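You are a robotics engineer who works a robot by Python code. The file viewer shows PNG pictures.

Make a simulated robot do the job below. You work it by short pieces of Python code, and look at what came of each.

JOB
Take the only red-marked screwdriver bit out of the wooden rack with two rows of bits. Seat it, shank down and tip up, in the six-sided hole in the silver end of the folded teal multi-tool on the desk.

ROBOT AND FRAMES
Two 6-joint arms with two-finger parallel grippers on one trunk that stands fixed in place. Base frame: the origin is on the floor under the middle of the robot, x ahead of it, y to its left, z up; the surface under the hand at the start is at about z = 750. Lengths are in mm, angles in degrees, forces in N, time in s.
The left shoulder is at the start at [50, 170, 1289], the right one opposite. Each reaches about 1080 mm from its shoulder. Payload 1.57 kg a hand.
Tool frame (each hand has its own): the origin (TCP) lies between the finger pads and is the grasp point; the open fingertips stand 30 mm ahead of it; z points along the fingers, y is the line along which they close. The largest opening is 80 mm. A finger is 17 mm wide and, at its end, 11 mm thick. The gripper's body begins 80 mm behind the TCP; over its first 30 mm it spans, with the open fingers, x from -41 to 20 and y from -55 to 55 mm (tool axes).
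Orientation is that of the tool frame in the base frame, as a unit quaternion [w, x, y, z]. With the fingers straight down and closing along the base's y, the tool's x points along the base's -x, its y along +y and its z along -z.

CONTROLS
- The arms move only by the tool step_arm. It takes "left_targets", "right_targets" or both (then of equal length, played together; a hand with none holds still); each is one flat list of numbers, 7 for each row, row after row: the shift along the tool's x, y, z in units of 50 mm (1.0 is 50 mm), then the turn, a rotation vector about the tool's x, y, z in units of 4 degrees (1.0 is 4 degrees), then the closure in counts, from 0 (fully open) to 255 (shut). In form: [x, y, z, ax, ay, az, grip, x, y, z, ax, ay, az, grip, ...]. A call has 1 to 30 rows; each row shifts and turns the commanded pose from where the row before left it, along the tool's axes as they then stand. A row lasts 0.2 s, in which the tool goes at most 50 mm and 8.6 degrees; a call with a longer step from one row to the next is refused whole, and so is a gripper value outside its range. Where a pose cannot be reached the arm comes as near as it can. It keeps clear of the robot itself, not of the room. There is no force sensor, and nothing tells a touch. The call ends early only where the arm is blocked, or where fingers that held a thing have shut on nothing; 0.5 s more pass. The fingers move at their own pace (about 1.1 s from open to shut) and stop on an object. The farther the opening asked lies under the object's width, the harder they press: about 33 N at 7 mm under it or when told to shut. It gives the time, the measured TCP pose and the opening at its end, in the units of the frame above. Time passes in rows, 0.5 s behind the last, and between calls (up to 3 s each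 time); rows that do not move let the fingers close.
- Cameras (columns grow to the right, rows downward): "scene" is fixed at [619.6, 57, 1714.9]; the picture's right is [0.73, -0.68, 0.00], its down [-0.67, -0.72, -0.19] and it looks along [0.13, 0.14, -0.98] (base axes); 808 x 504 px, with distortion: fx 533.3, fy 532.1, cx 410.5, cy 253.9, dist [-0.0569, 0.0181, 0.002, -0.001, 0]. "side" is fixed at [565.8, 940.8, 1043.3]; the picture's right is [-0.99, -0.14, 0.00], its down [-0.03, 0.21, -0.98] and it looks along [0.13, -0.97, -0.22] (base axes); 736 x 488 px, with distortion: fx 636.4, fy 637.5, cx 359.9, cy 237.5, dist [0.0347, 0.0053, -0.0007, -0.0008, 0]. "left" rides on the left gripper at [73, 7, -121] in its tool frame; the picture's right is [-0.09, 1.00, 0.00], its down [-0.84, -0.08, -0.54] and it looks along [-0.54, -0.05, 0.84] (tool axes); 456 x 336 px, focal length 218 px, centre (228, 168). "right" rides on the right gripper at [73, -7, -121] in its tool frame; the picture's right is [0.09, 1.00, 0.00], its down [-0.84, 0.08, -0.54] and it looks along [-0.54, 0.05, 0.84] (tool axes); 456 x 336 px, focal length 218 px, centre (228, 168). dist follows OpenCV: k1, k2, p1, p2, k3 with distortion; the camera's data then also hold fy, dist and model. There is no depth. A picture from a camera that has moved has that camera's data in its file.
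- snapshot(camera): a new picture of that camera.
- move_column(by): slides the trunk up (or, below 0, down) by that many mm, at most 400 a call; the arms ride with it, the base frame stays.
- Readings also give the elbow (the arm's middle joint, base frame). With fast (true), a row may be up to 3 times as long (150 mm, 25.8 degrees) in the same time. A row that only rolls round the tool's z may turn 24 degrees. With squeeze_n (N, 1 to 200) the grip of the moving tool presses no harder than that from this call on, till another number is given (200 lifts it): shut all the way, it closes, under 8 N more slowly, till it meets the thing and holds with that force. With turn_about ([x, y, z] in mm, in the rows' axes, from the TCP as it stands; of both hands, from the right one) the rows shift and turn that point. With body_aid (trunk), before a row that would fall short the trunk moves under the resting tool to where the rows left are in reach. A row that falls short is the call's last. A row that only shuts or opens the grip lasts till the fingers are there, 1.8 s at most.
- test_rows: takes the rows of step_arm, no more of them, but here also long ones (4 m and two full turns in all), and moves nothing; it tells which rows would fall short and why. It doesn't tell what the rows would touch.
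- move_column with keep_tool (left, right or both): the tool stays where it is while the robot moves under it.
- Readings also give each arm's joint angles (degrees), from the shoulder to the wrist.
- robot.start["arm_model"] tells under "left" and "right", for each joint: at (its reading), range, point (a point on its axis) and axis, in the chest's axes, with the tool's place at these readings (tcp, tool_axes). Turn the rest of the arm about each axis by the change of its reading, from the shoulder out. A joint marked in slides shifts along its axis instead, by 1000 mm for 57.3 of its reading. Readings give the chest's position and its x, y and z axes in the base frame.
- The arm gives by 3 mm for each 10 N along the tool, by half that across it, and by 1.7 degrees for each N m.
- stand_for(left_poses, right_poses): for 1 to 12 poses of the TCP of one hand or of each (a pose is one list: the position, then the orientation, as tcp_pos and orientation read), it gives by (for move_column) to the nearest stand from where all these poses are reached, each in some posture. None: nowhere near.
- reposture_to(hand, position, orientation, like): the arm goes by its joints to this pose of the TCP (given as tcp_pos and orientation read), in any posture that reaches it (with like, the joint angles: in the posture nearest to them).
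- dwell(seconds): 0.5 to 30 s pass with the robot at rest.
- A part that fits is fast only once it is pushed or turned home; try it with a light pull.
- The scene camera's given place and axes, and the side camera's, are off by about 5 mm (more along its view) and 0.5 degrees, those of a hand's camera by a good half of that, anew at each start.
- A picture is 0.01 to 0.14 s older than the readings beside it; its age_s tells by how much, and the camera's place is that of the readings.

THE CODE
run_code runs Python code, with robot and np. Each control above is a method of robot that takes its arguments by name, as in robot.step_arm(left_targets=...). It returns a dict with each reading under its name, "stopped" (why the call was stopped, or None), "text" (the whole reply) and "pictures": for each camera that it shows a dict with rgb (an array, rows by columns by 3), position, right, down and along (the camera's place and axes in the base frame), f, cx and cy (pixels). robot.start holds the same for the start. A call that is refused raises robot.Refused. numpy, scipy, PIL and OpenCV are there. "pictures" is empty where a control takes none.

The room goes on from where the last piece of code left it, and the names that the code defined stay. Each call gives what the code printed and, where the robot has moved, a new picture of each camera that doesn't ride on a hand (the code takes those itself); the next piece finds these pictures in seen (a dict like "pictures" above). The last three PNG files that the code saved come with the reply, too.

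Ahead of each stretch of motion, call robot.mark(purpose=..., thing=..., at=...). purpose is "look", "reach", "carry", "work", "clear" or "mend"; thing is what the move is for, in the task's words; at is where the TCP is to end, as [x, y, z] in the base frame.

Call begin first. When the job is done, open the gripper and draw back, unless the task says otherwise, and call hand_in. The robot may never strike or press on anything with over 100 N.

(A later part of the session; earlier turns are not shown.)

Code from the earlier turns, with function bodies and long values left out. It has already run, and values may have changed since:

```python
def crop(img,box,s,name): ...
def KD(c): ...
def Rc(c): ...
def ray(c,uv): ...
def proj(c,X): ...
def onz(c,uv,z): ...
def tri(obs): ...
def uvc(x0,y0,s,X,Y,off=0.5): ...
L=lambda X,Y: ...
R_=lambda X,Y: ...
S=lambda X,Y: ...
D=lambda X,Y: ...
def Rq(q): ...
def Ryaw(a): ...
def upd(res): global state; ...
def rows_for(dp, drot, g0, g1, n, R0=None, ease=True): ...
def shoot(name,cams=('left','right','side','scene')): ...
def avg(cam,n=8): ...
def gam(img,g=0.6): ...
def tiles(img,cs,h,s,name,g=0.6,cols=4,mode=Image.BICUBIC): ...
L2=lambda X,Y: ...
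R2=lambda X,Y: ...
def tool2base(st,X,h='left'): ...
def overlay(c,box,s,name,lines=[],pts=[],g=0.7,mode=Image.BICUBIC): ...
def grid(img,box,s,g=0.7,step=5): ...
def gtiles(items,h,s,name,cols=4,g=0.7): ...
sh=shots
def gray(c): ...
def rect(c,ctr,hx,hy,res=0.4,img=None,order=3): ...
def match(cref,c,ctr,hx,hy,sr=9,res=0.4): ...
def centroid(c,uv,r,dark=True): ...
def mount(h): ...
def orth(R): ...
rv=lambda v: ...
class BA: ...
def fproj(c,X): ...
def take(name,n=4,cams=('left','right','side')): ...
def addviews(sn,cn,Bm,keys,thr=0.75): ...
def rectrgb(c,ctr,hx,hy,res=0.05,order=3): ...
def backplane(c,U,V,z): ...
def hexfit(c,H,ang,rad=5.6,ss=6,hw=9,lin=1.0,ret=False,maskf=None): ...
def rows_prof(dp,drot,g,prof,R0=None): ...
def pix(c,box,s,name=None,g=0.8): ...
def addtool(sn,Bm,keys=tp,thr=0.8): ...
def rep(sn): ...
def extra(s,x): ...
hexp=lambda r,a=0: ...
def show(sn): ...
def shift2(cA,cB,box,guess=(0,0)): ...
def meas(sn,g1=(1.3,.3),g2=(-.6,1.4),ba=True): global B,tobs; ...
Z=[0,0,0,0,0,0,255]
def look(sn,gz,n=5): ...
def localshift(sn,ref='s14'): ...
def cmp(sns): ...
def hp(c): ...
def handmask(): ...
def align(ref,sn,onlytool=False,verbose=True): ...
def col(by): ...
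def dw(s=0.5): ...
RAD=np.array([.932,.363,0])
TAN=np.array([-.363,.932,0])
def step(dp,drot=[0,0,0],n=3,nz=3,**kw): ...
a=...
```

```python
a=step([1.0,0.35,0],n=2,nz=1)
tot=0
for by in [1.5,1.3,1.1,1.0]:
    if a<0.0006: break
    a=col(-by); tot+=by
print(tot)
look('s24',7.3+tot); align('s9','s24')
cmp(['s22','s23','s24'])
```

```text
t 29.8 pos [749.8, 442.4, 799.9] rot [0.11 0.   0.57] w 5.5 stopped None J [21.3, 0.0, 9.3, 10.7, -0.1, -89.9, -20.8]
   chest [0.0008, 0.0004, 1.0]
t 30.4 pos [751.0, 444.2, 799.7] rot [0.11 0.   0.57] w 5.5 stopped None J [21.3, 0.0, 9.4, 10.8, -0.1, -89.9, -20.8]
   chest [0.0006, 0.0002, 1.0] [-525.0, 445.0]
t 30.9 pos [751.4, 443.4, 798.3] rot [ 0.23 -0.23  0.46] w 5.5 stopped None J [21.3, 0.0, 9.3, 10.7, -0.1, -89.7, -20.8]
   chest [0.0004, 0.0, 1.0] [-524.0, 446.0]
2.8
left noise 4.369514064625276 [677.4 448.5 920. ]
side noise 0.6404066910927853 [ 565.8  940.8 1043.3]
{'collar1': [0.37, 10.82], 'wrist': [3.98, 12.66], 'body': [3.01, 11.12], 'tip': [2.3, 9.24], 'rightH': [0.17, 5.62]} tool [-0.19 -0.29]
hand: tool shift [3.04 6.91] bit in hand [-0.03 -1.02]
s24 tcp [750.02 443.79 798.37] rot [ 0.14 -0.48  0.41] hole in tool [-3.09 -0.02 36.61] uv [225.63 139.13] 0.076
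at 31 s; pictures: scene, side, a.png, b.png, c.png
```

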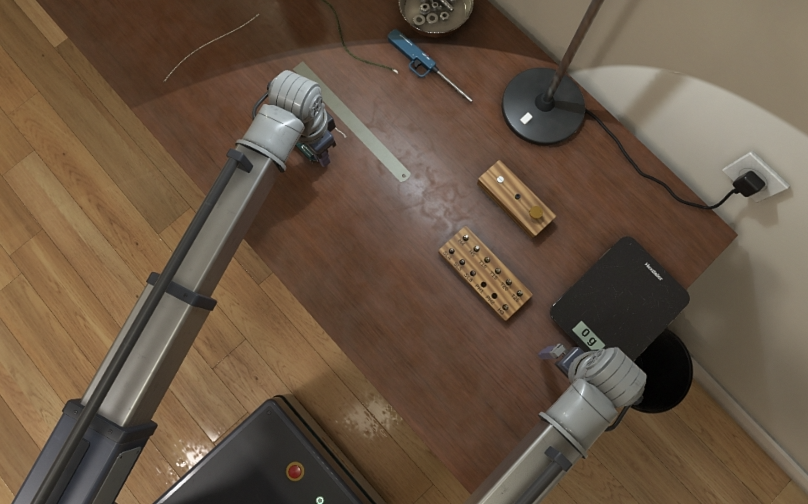

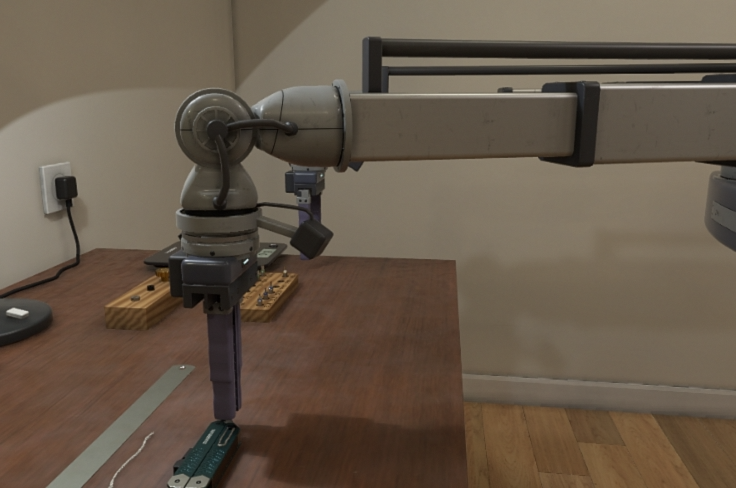

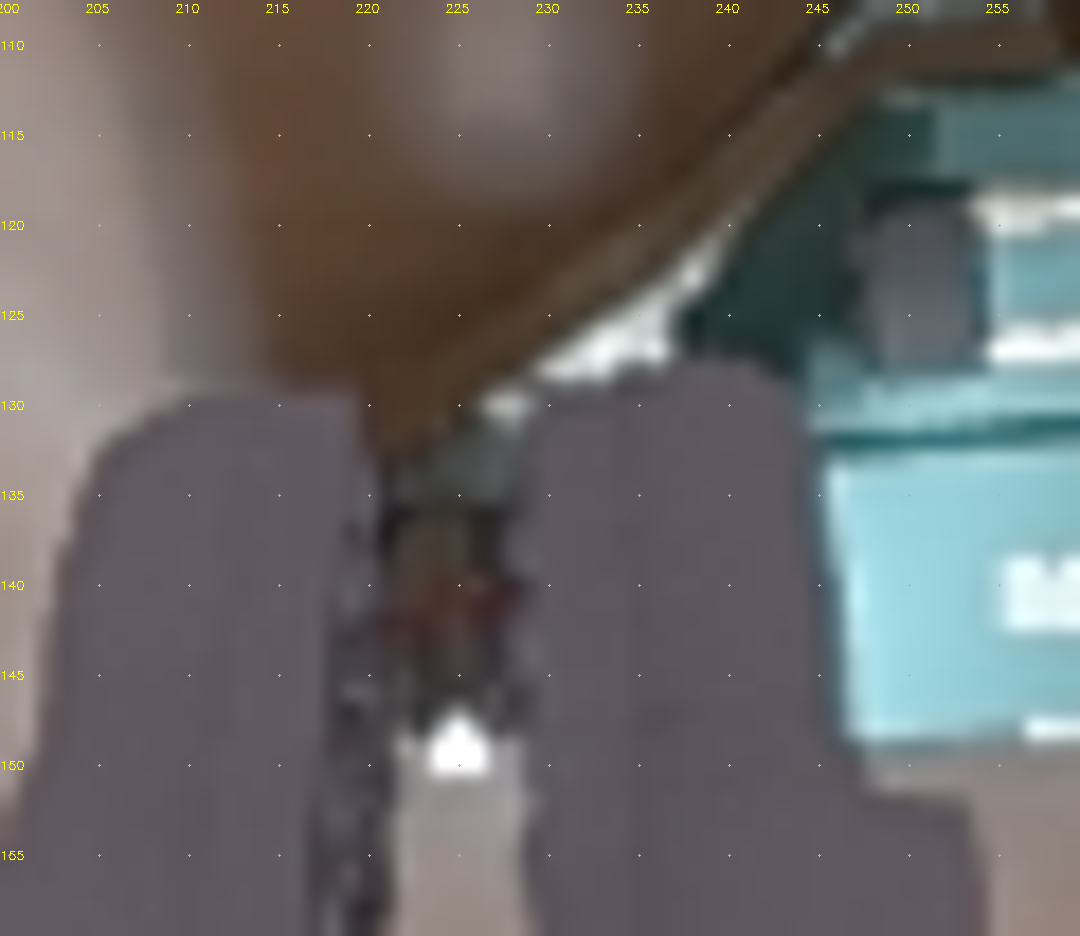

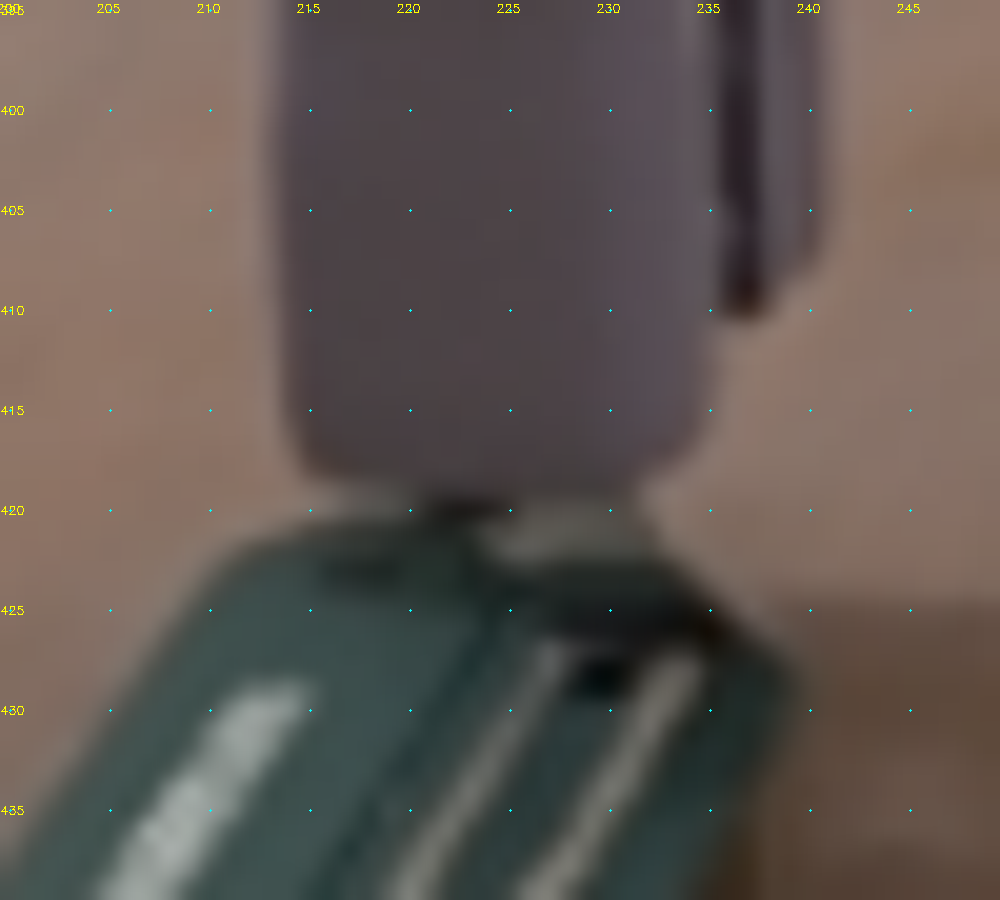

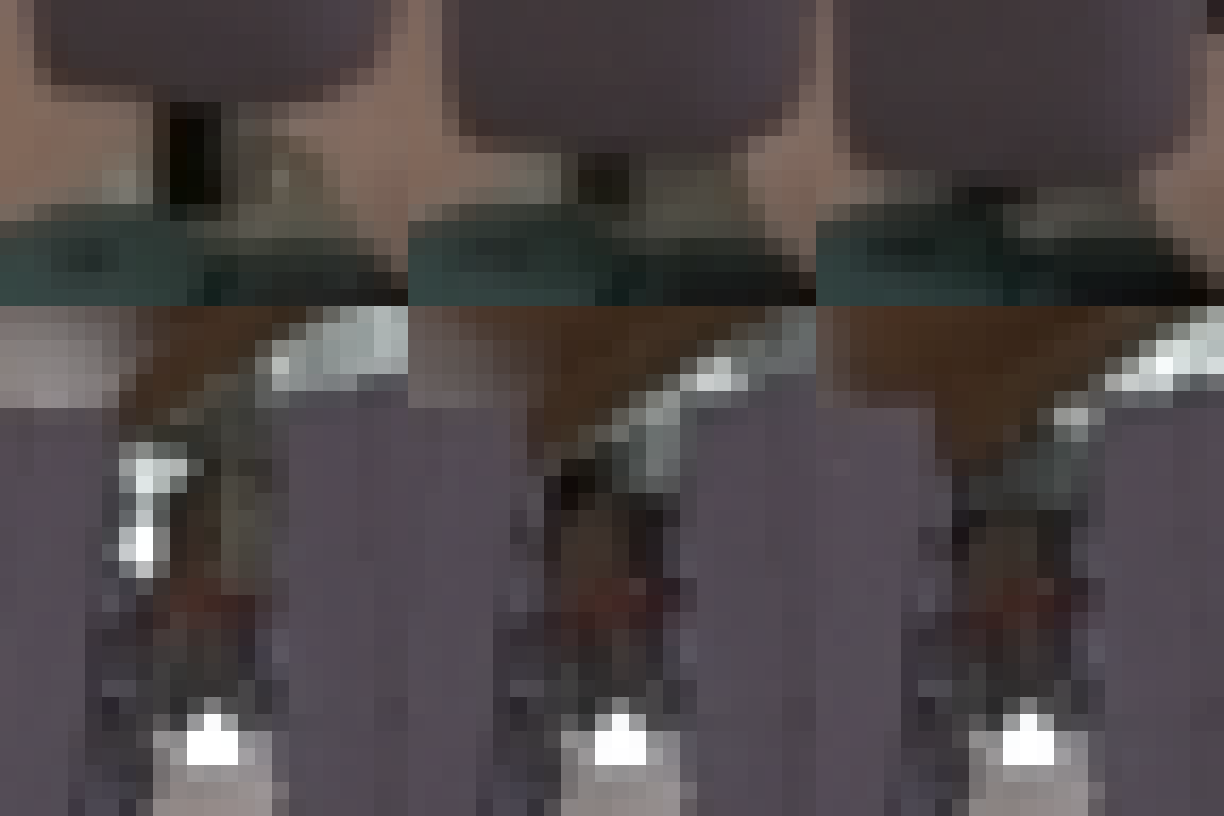

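```python
a=col(-1.0)
look('s25',10.3); align('s9','s25')
cmp(['s23','s24','s25'])
for sn in ['s22','s23','s24','s25']:
    print(sn,[shift2(sh['s14']['side'],sh[sn]['side'],b).round(2).tolist() for b in [(200,430,217,447),(217,432,232,450)]], [(centroid(sh[sn]['side'],uv,4)).round(2).tolist() for uv in [(176.8,480.9),(197.9,480.5)]] if 0 else '')
```

```text
t 31.6 pos [750.9, 443.9, 796.7] rot [ 0.23 -0.23  0.46] w 5.5 stopped None J [21.3, 0.0, 9.3, 10.7, -0.1, -89.7, -20.8]
   chest [0.0006, 0.0001, 1.0] [-523.0, 447.0]
left noise 4.878028114012393 [677.1 448.4 919.3]
side noise 0.6398896496927662 [ 565.8  940.8 1043.3]
{'collar1': [0.15, 12.14], 'wrist': [3.92, 14.38], 'body': [2.9, 12.66], 'tip': [2.2, 10.58], 'rightH': [0.27, 6.31]} tool [-0.17 -0.34]
hand: tool shift [3.79 7.23] bit in hand [-0.   -0.61]
s25 tcp [750.16 443.78 797.15] rot [ 0.14 -0.48  0.42] hole in tool [-2.96 -0.01 35.39] uv [225.61 139.66] 0.073
s22 [[-0.01, 0.0], [-0.04, 0.05]] 
s23 [[0.06, -0.1], [0.19, -0.13]] 
s24 [[-0.06, -0.36], [-0.35, -0.41]] 
s25 [[-0.1, -0.33], [-0.35, -0.42]]
at 32 s; pictures: scene, side, a.png, b.png, c.png
```

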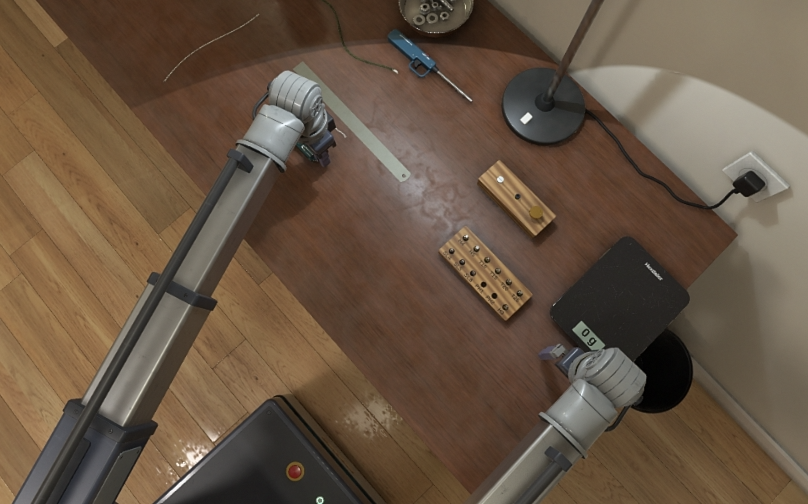

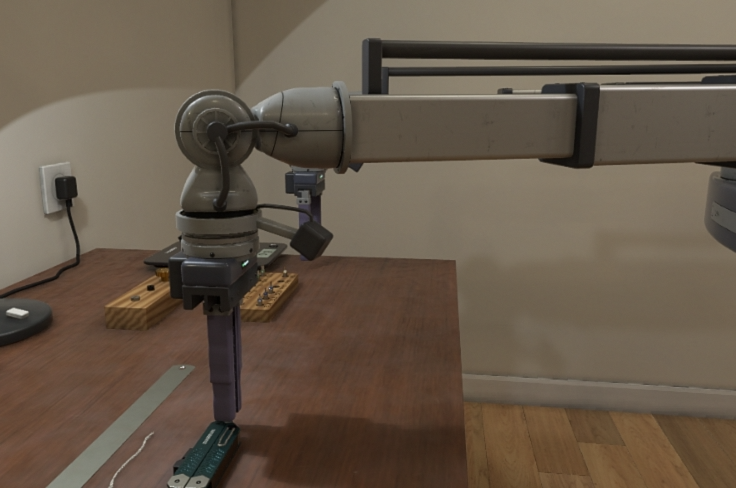

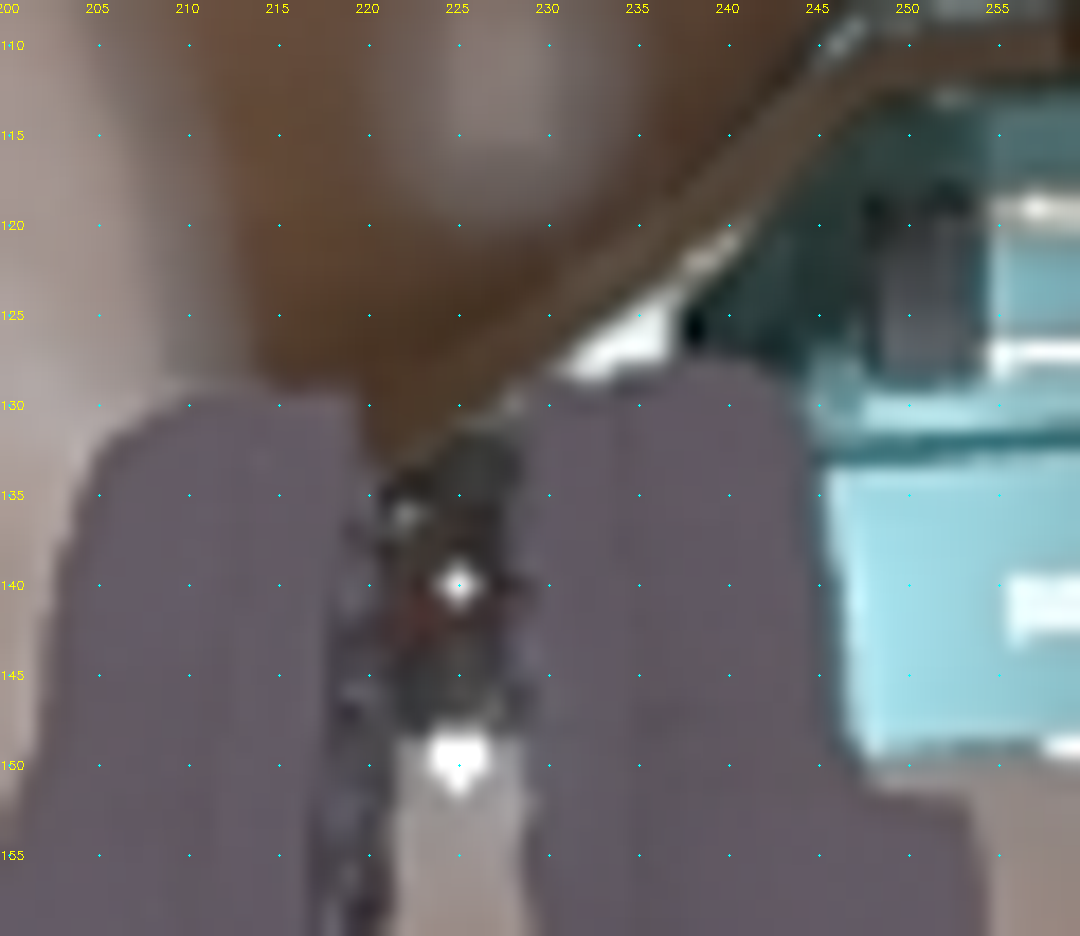

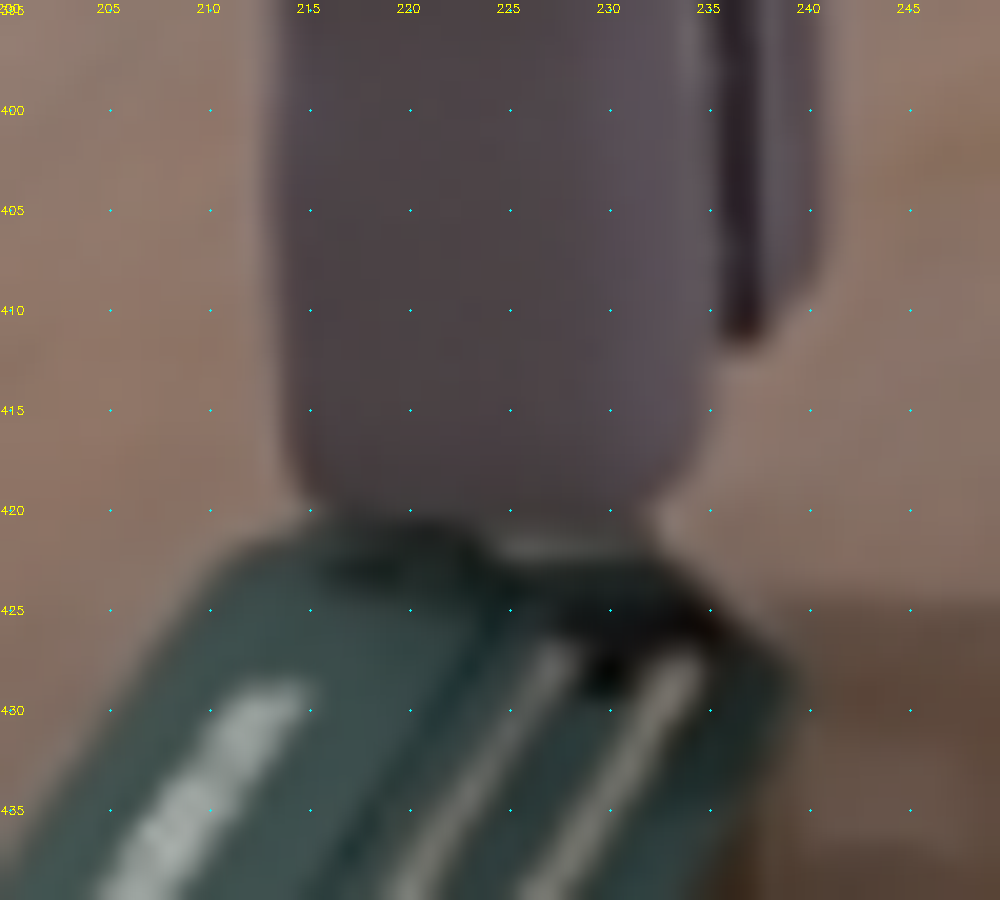

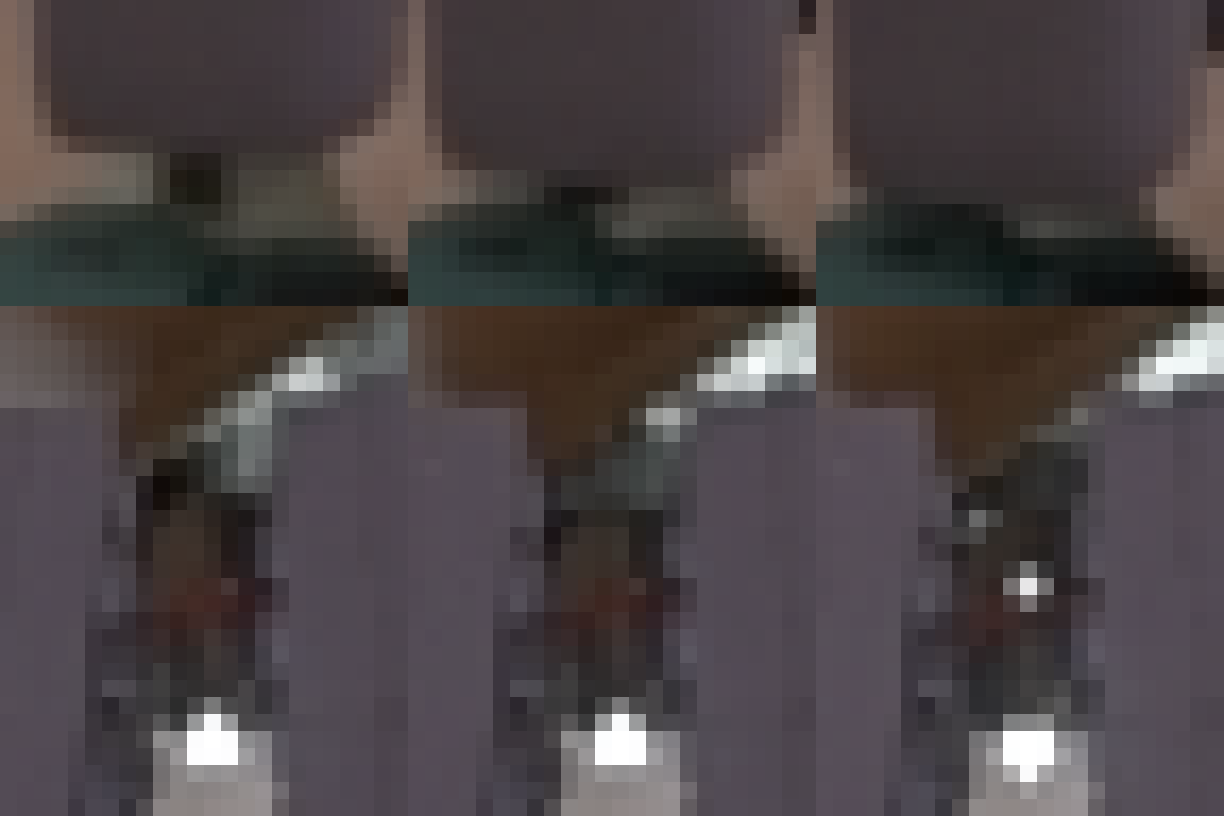

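```python
a=col(-1.0)
look('s26',11.3); align('s9','s26')
cmp(['s24','s25','s26'])
```

```text
t 32.1 pos [749.6, 442.5, 796.2] rot [ 0.23 -0.23  0.46] w 5.5 stopped None J [21.3, 0.0, 9.3, 10.7, -0.1, -89.7, -20.8]
   chest [0.0006, 0.0001, 1.0] [-522.0, 448.0]
left noise 2.4259834449710156 [676.6 448.8 916.6]
side noise 0.6399512057416256 [ 565.8  940.8 1043.3]
{'collar1': [-0.02, 13.58], 'wrist': [3.89, 16.05], 'body': [2.86, 14.2], 'tip': [2.11, 11.81], 'rightH': [-0.08, 7.02]} tool [-0.18 -0.34]
hand: tool shift [4.12 7.77] bit in hand [ 0.01 -0.07]
s26 tcp [750.3  443.84 795.82] rot [ 0.13 -0.52  0.41] hole in tool [-2.81 -0.05 34.06] uv [225.51 140.25] 0.089
at 32 s; pictures: scene, side, a.png, b.png, c.png
```

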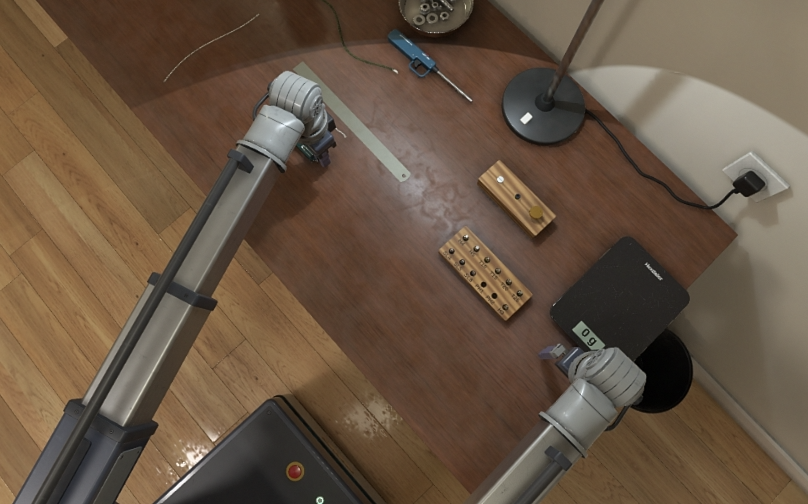

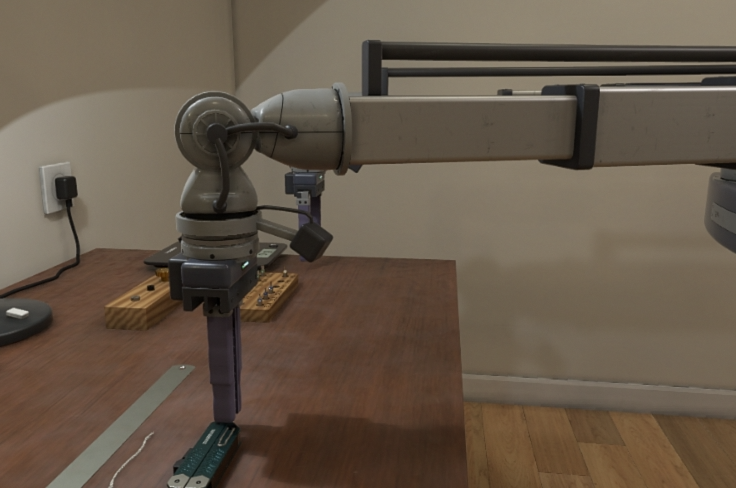

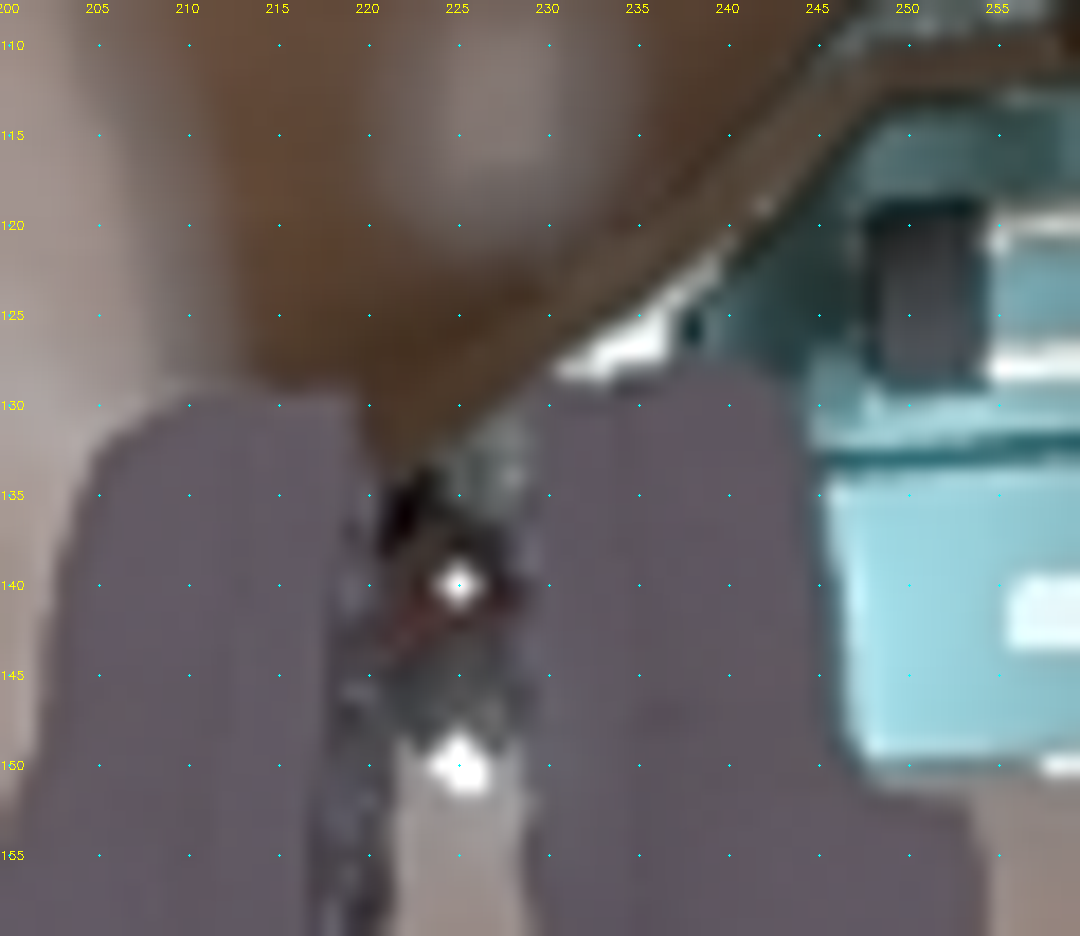

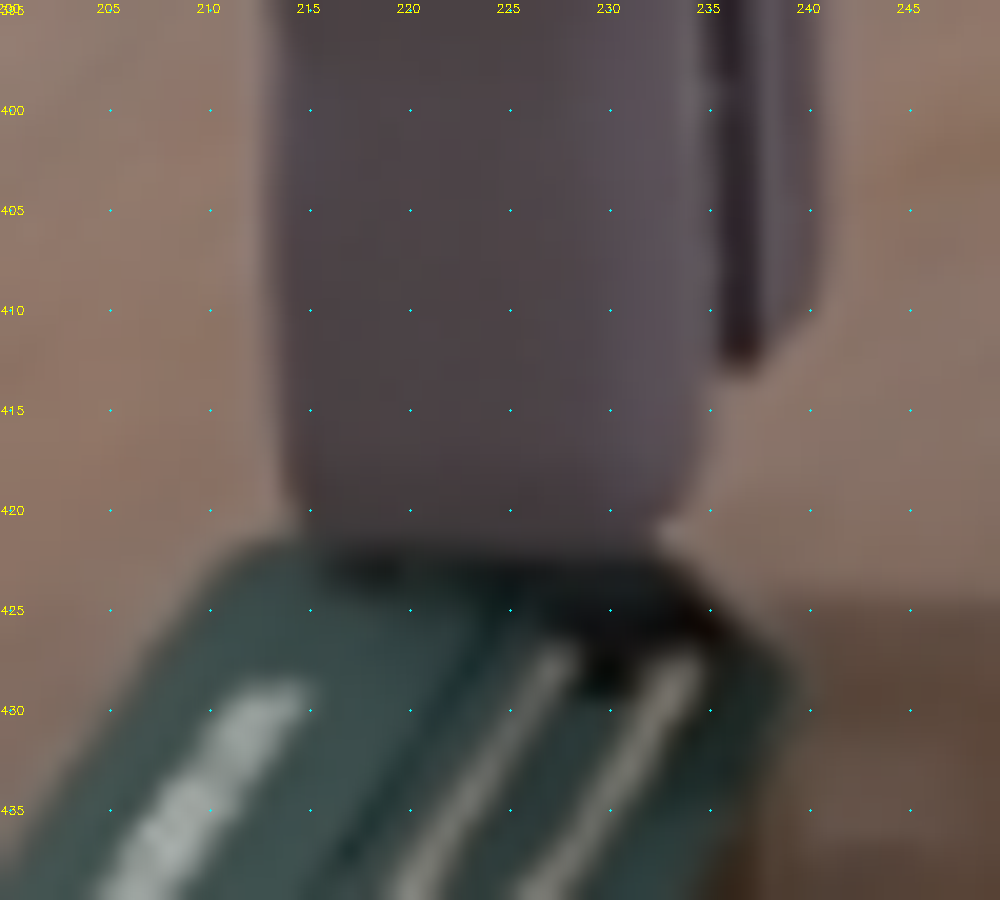

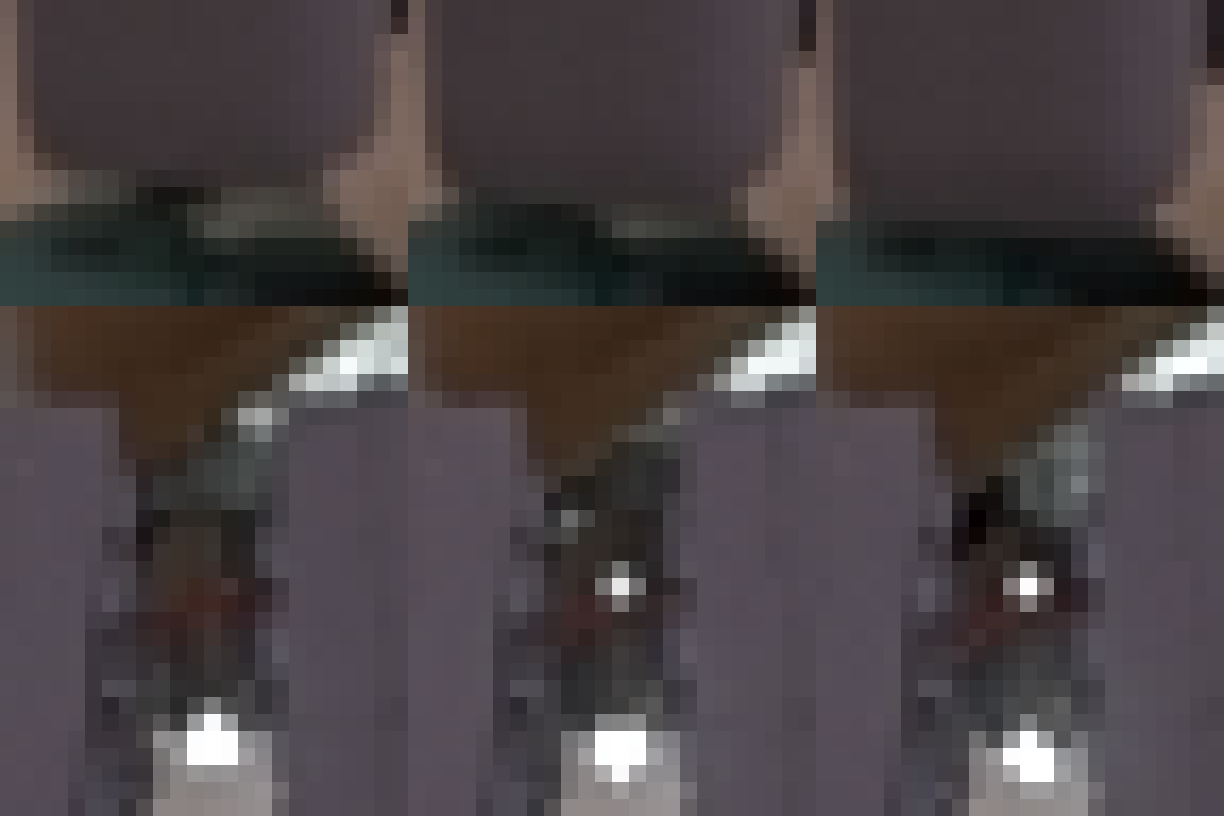

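```python
a=col(-1.0)
look('s27',12); align('s9','s27')
cmp(['s25','s26','s27'])
```

```text
t 32.9 pos [750.4, 443.8, 793.5] rot [ 0.11 -0.23  0.46] w 5.5 stopped None J [21.3, 0.0, 9.3, 10.7, -0.1, -89.8, -20.8]
   chest [0.0007, 0.0002, 1.0] [-521.0, 449.0]
left noise 3.093621444400445 [676.9 449.  916.3]
side noise 0.6403667256064194 [ 565.8  940.8 1043.3]
{'collar1': [-0.32, 15.48], 'wrist': [3.7, 17.92], 'body': [2.76, 15.95], 'tip': [2.09, 13.27], 'rightH': [0.37, 7.83]} tool [-0.15 -0.35]
hand: tool shift [4.66 8.21] bit in hand [-0.02  0.01]
s27 tcp [750.4  443.83 794.46] rot [ 0.12 -0.47  0.41] hole in tool [-2.76 -0.04 32.7 ] uv [225.5  140.98] 0.088
at 33 s; pictures: scene, side, a.png, b.png, c.png
```

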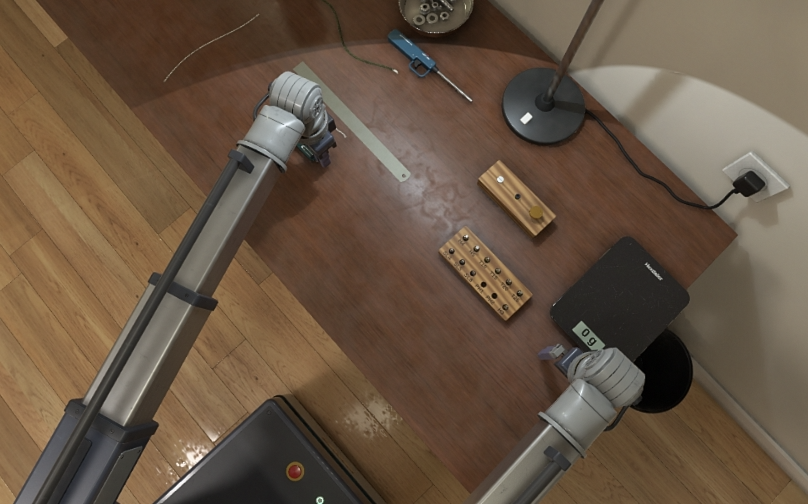

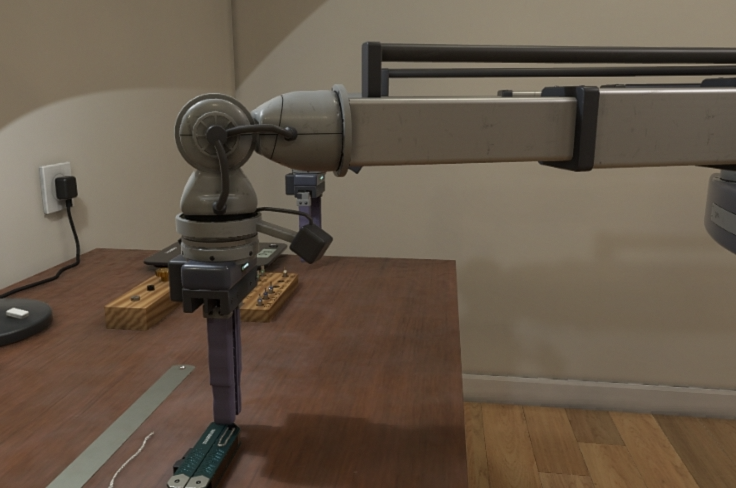

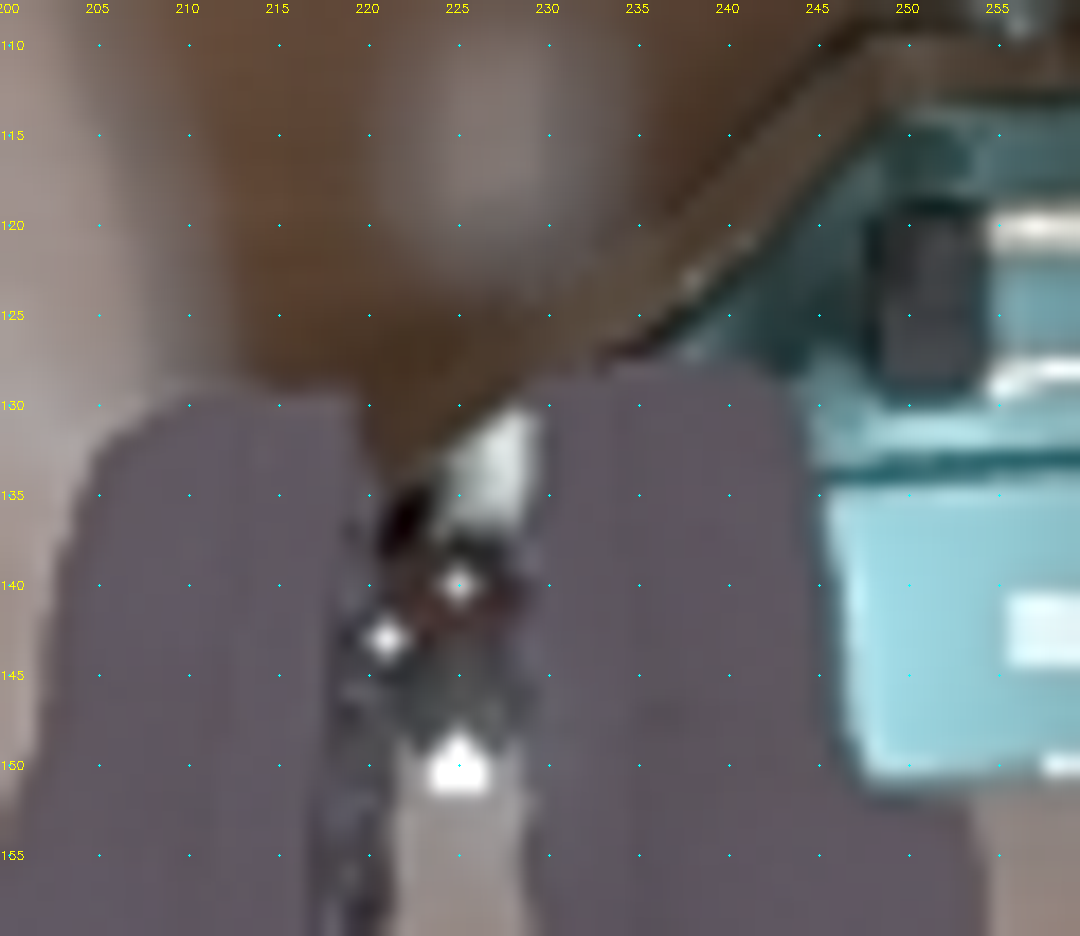

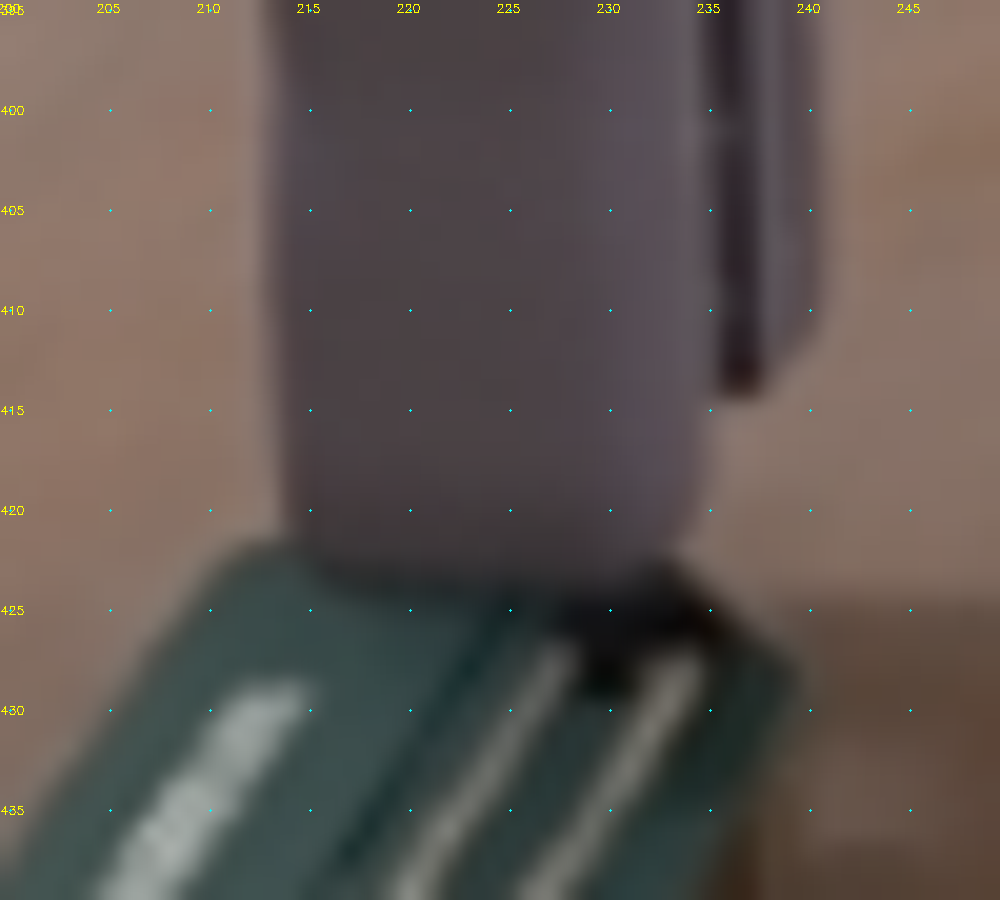

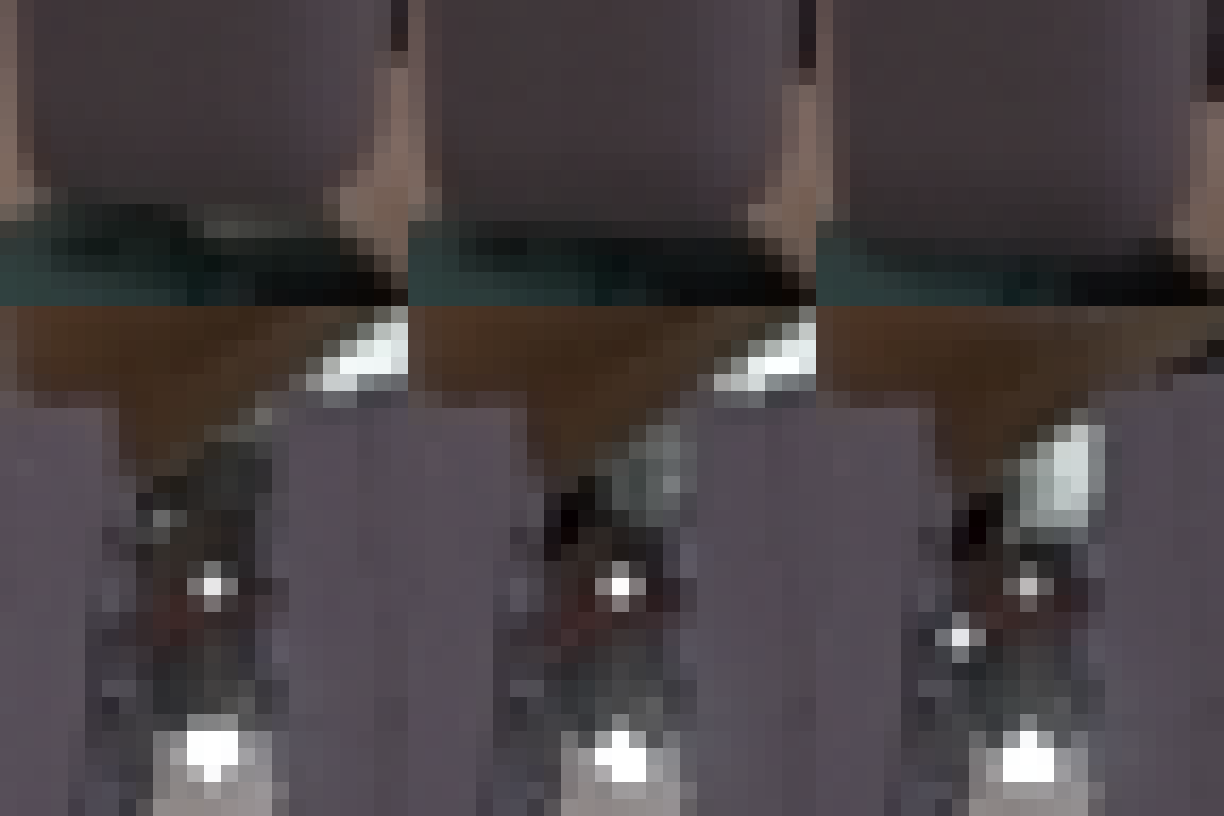

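```python
a=col(-0.8)
look('s28',13); align('s9','s28')
cmp(['s26','s27','s28'])
```

```text
t 33.4 pos [750.2, 443.8, 793.4] rot [ 0.11 -0.11  0.34] w 5.5 stopped None J [21.3, 0.0, 9.3, 10.7, -0.1, -89.8, -20.9]
   chest [0.0008, 0.0003, 1.0] [-520.0, 450.0]
left noise 3.3080072174973143 [676.8 449.1 916.4]
side noise 0.6398695223485588 [ 565.8  940.8 1043.3]
{'collar1': [-0.51, 15.58], 'wrist': [3.51, 18.09], 'body': [2.78, 16.19], 'tip': [2.38, 13.54], 'rightH': [-0.12, 7.87]} tool [ 0.07 -0.34]
hand: tool shift [4.6 8.4] bit in hand [0.01 0.02]
s28 tcp [750.27 443.72 794.49] rot [ 0.12 -0.26  0.4 ] hole in tool [-3.    0.07 32.71] uv [225.68 141.25] 0.065
at 33 s; pictures: scene, side, a.png, b.png, c.png
```

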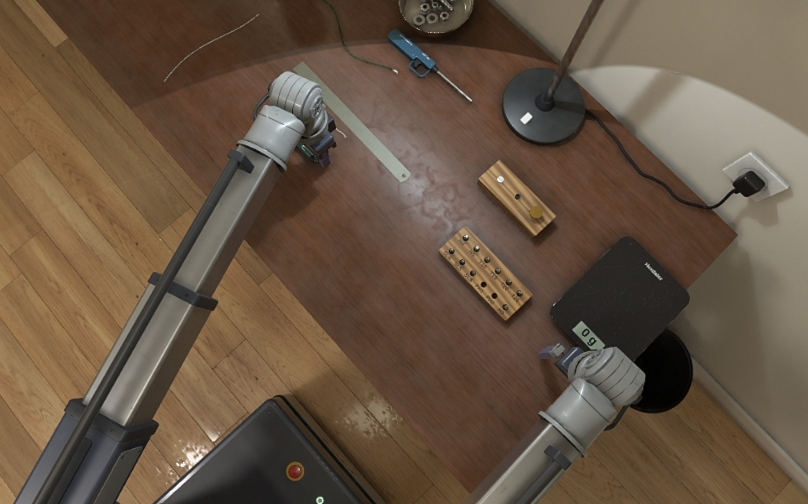

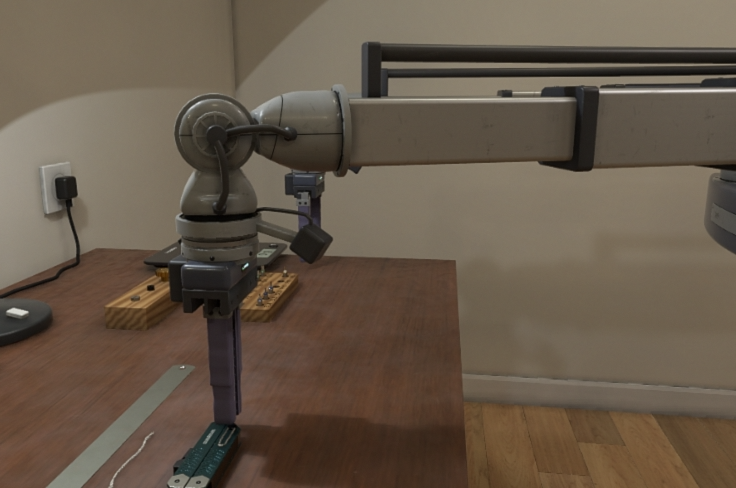

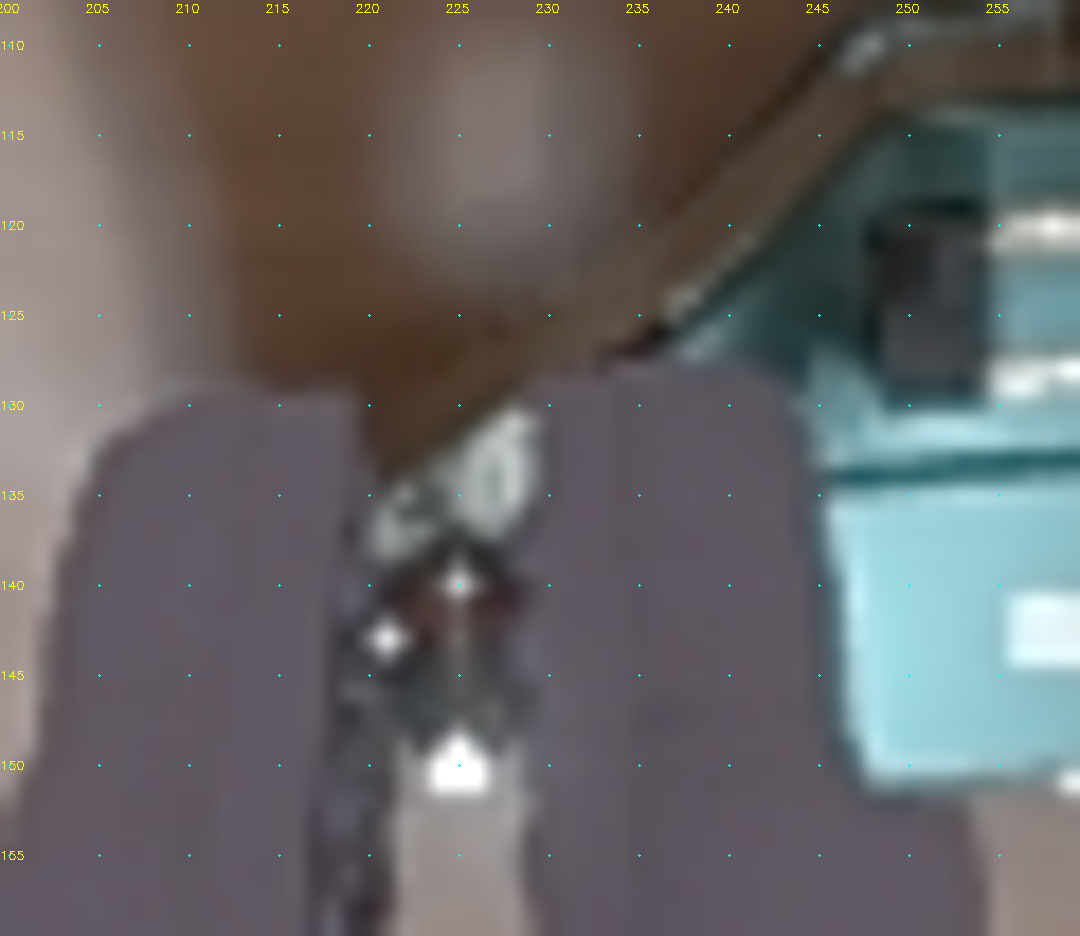

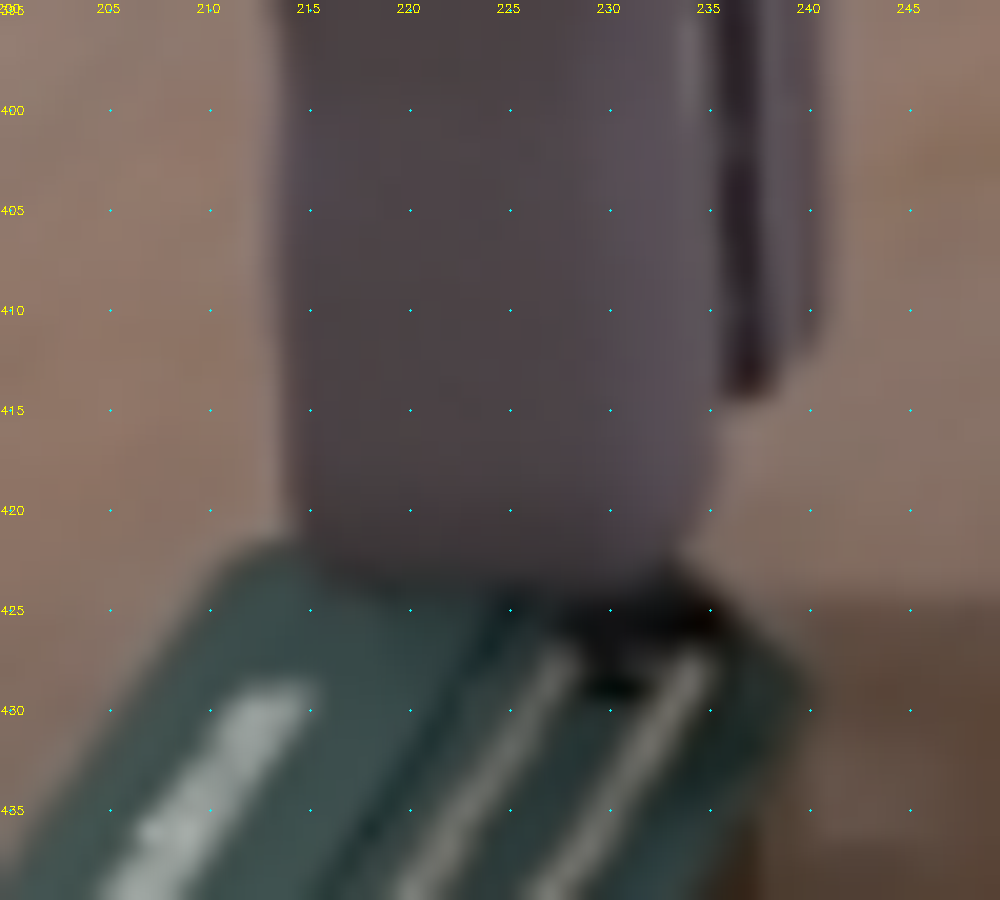

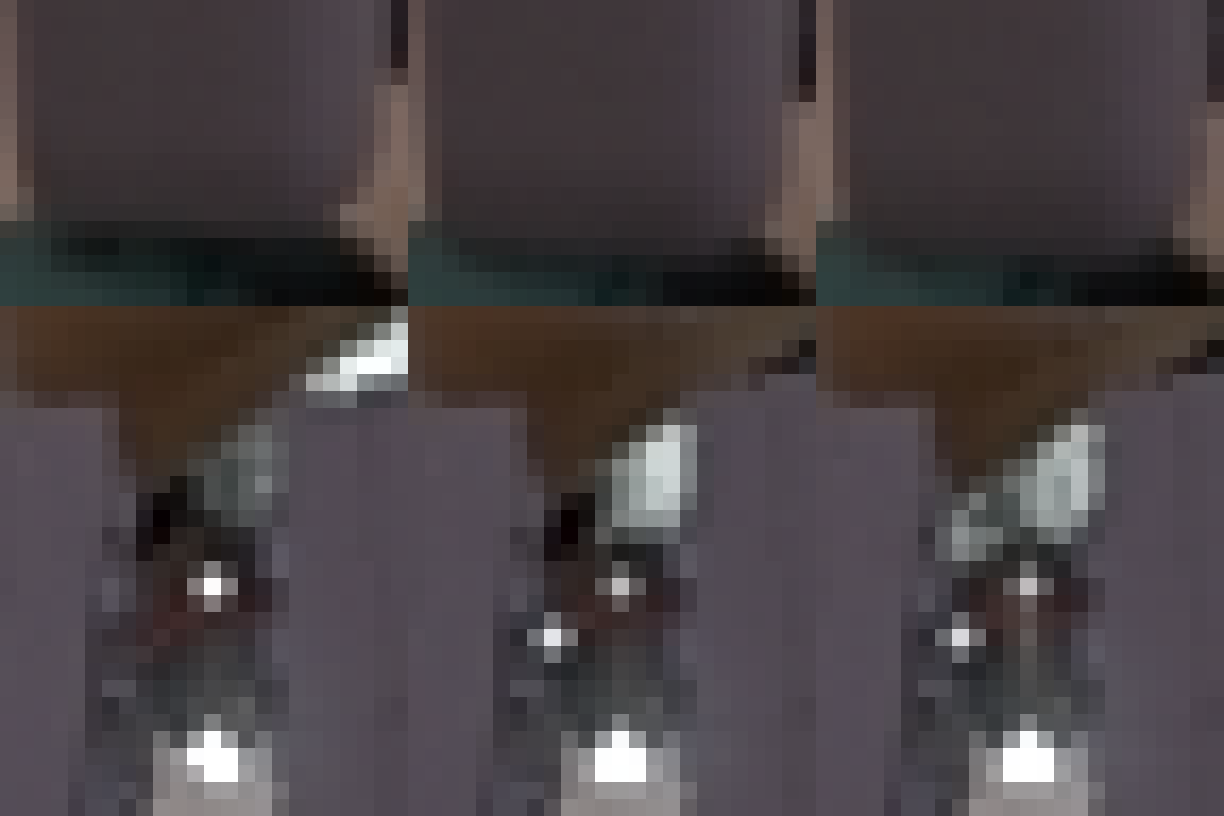

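```python
a=col(-0.8)
look('s29',14); align('s9','s29')
cmp(['s27','s28','s29'])
```

```text
t 34.0 pos [749.9, 443.8, 793.2] rot [ 0.23 -0.11  0.34] w 5.5 stopped None J [21.3, 0.0, 9.3, 10.7, -0.2, -89.8, -20.9]
   chest [0.0, -0.0003, 1.0] [-520.0, 450.0]
left noise 2.22611742597542 [676.4 448.8 916.1]
side noise 0.6400761978649717 [ 565.8  940.8 1043.3]
{'collar1': [0.1, 16.29], 'wrist': [4.45, 18.38], 'body': [3.37, 16.34], 'tip': [2.69, 13.77], 'rightH': [0.44, 8.17]} tool [ 0.24 -0.2 ]
hand: tool shift [4.67 8.61] bit in hand [0.01 0.02]
s29 tcp [750.12 443.56 794.36] rot [ 0.26 -0.19  0.42] hole in tool [-3.19  0.15 32.58] uv [225.8  141.54] 0.071
at 34 s; pictures: scene, side, a.png, b.png, c.png
```

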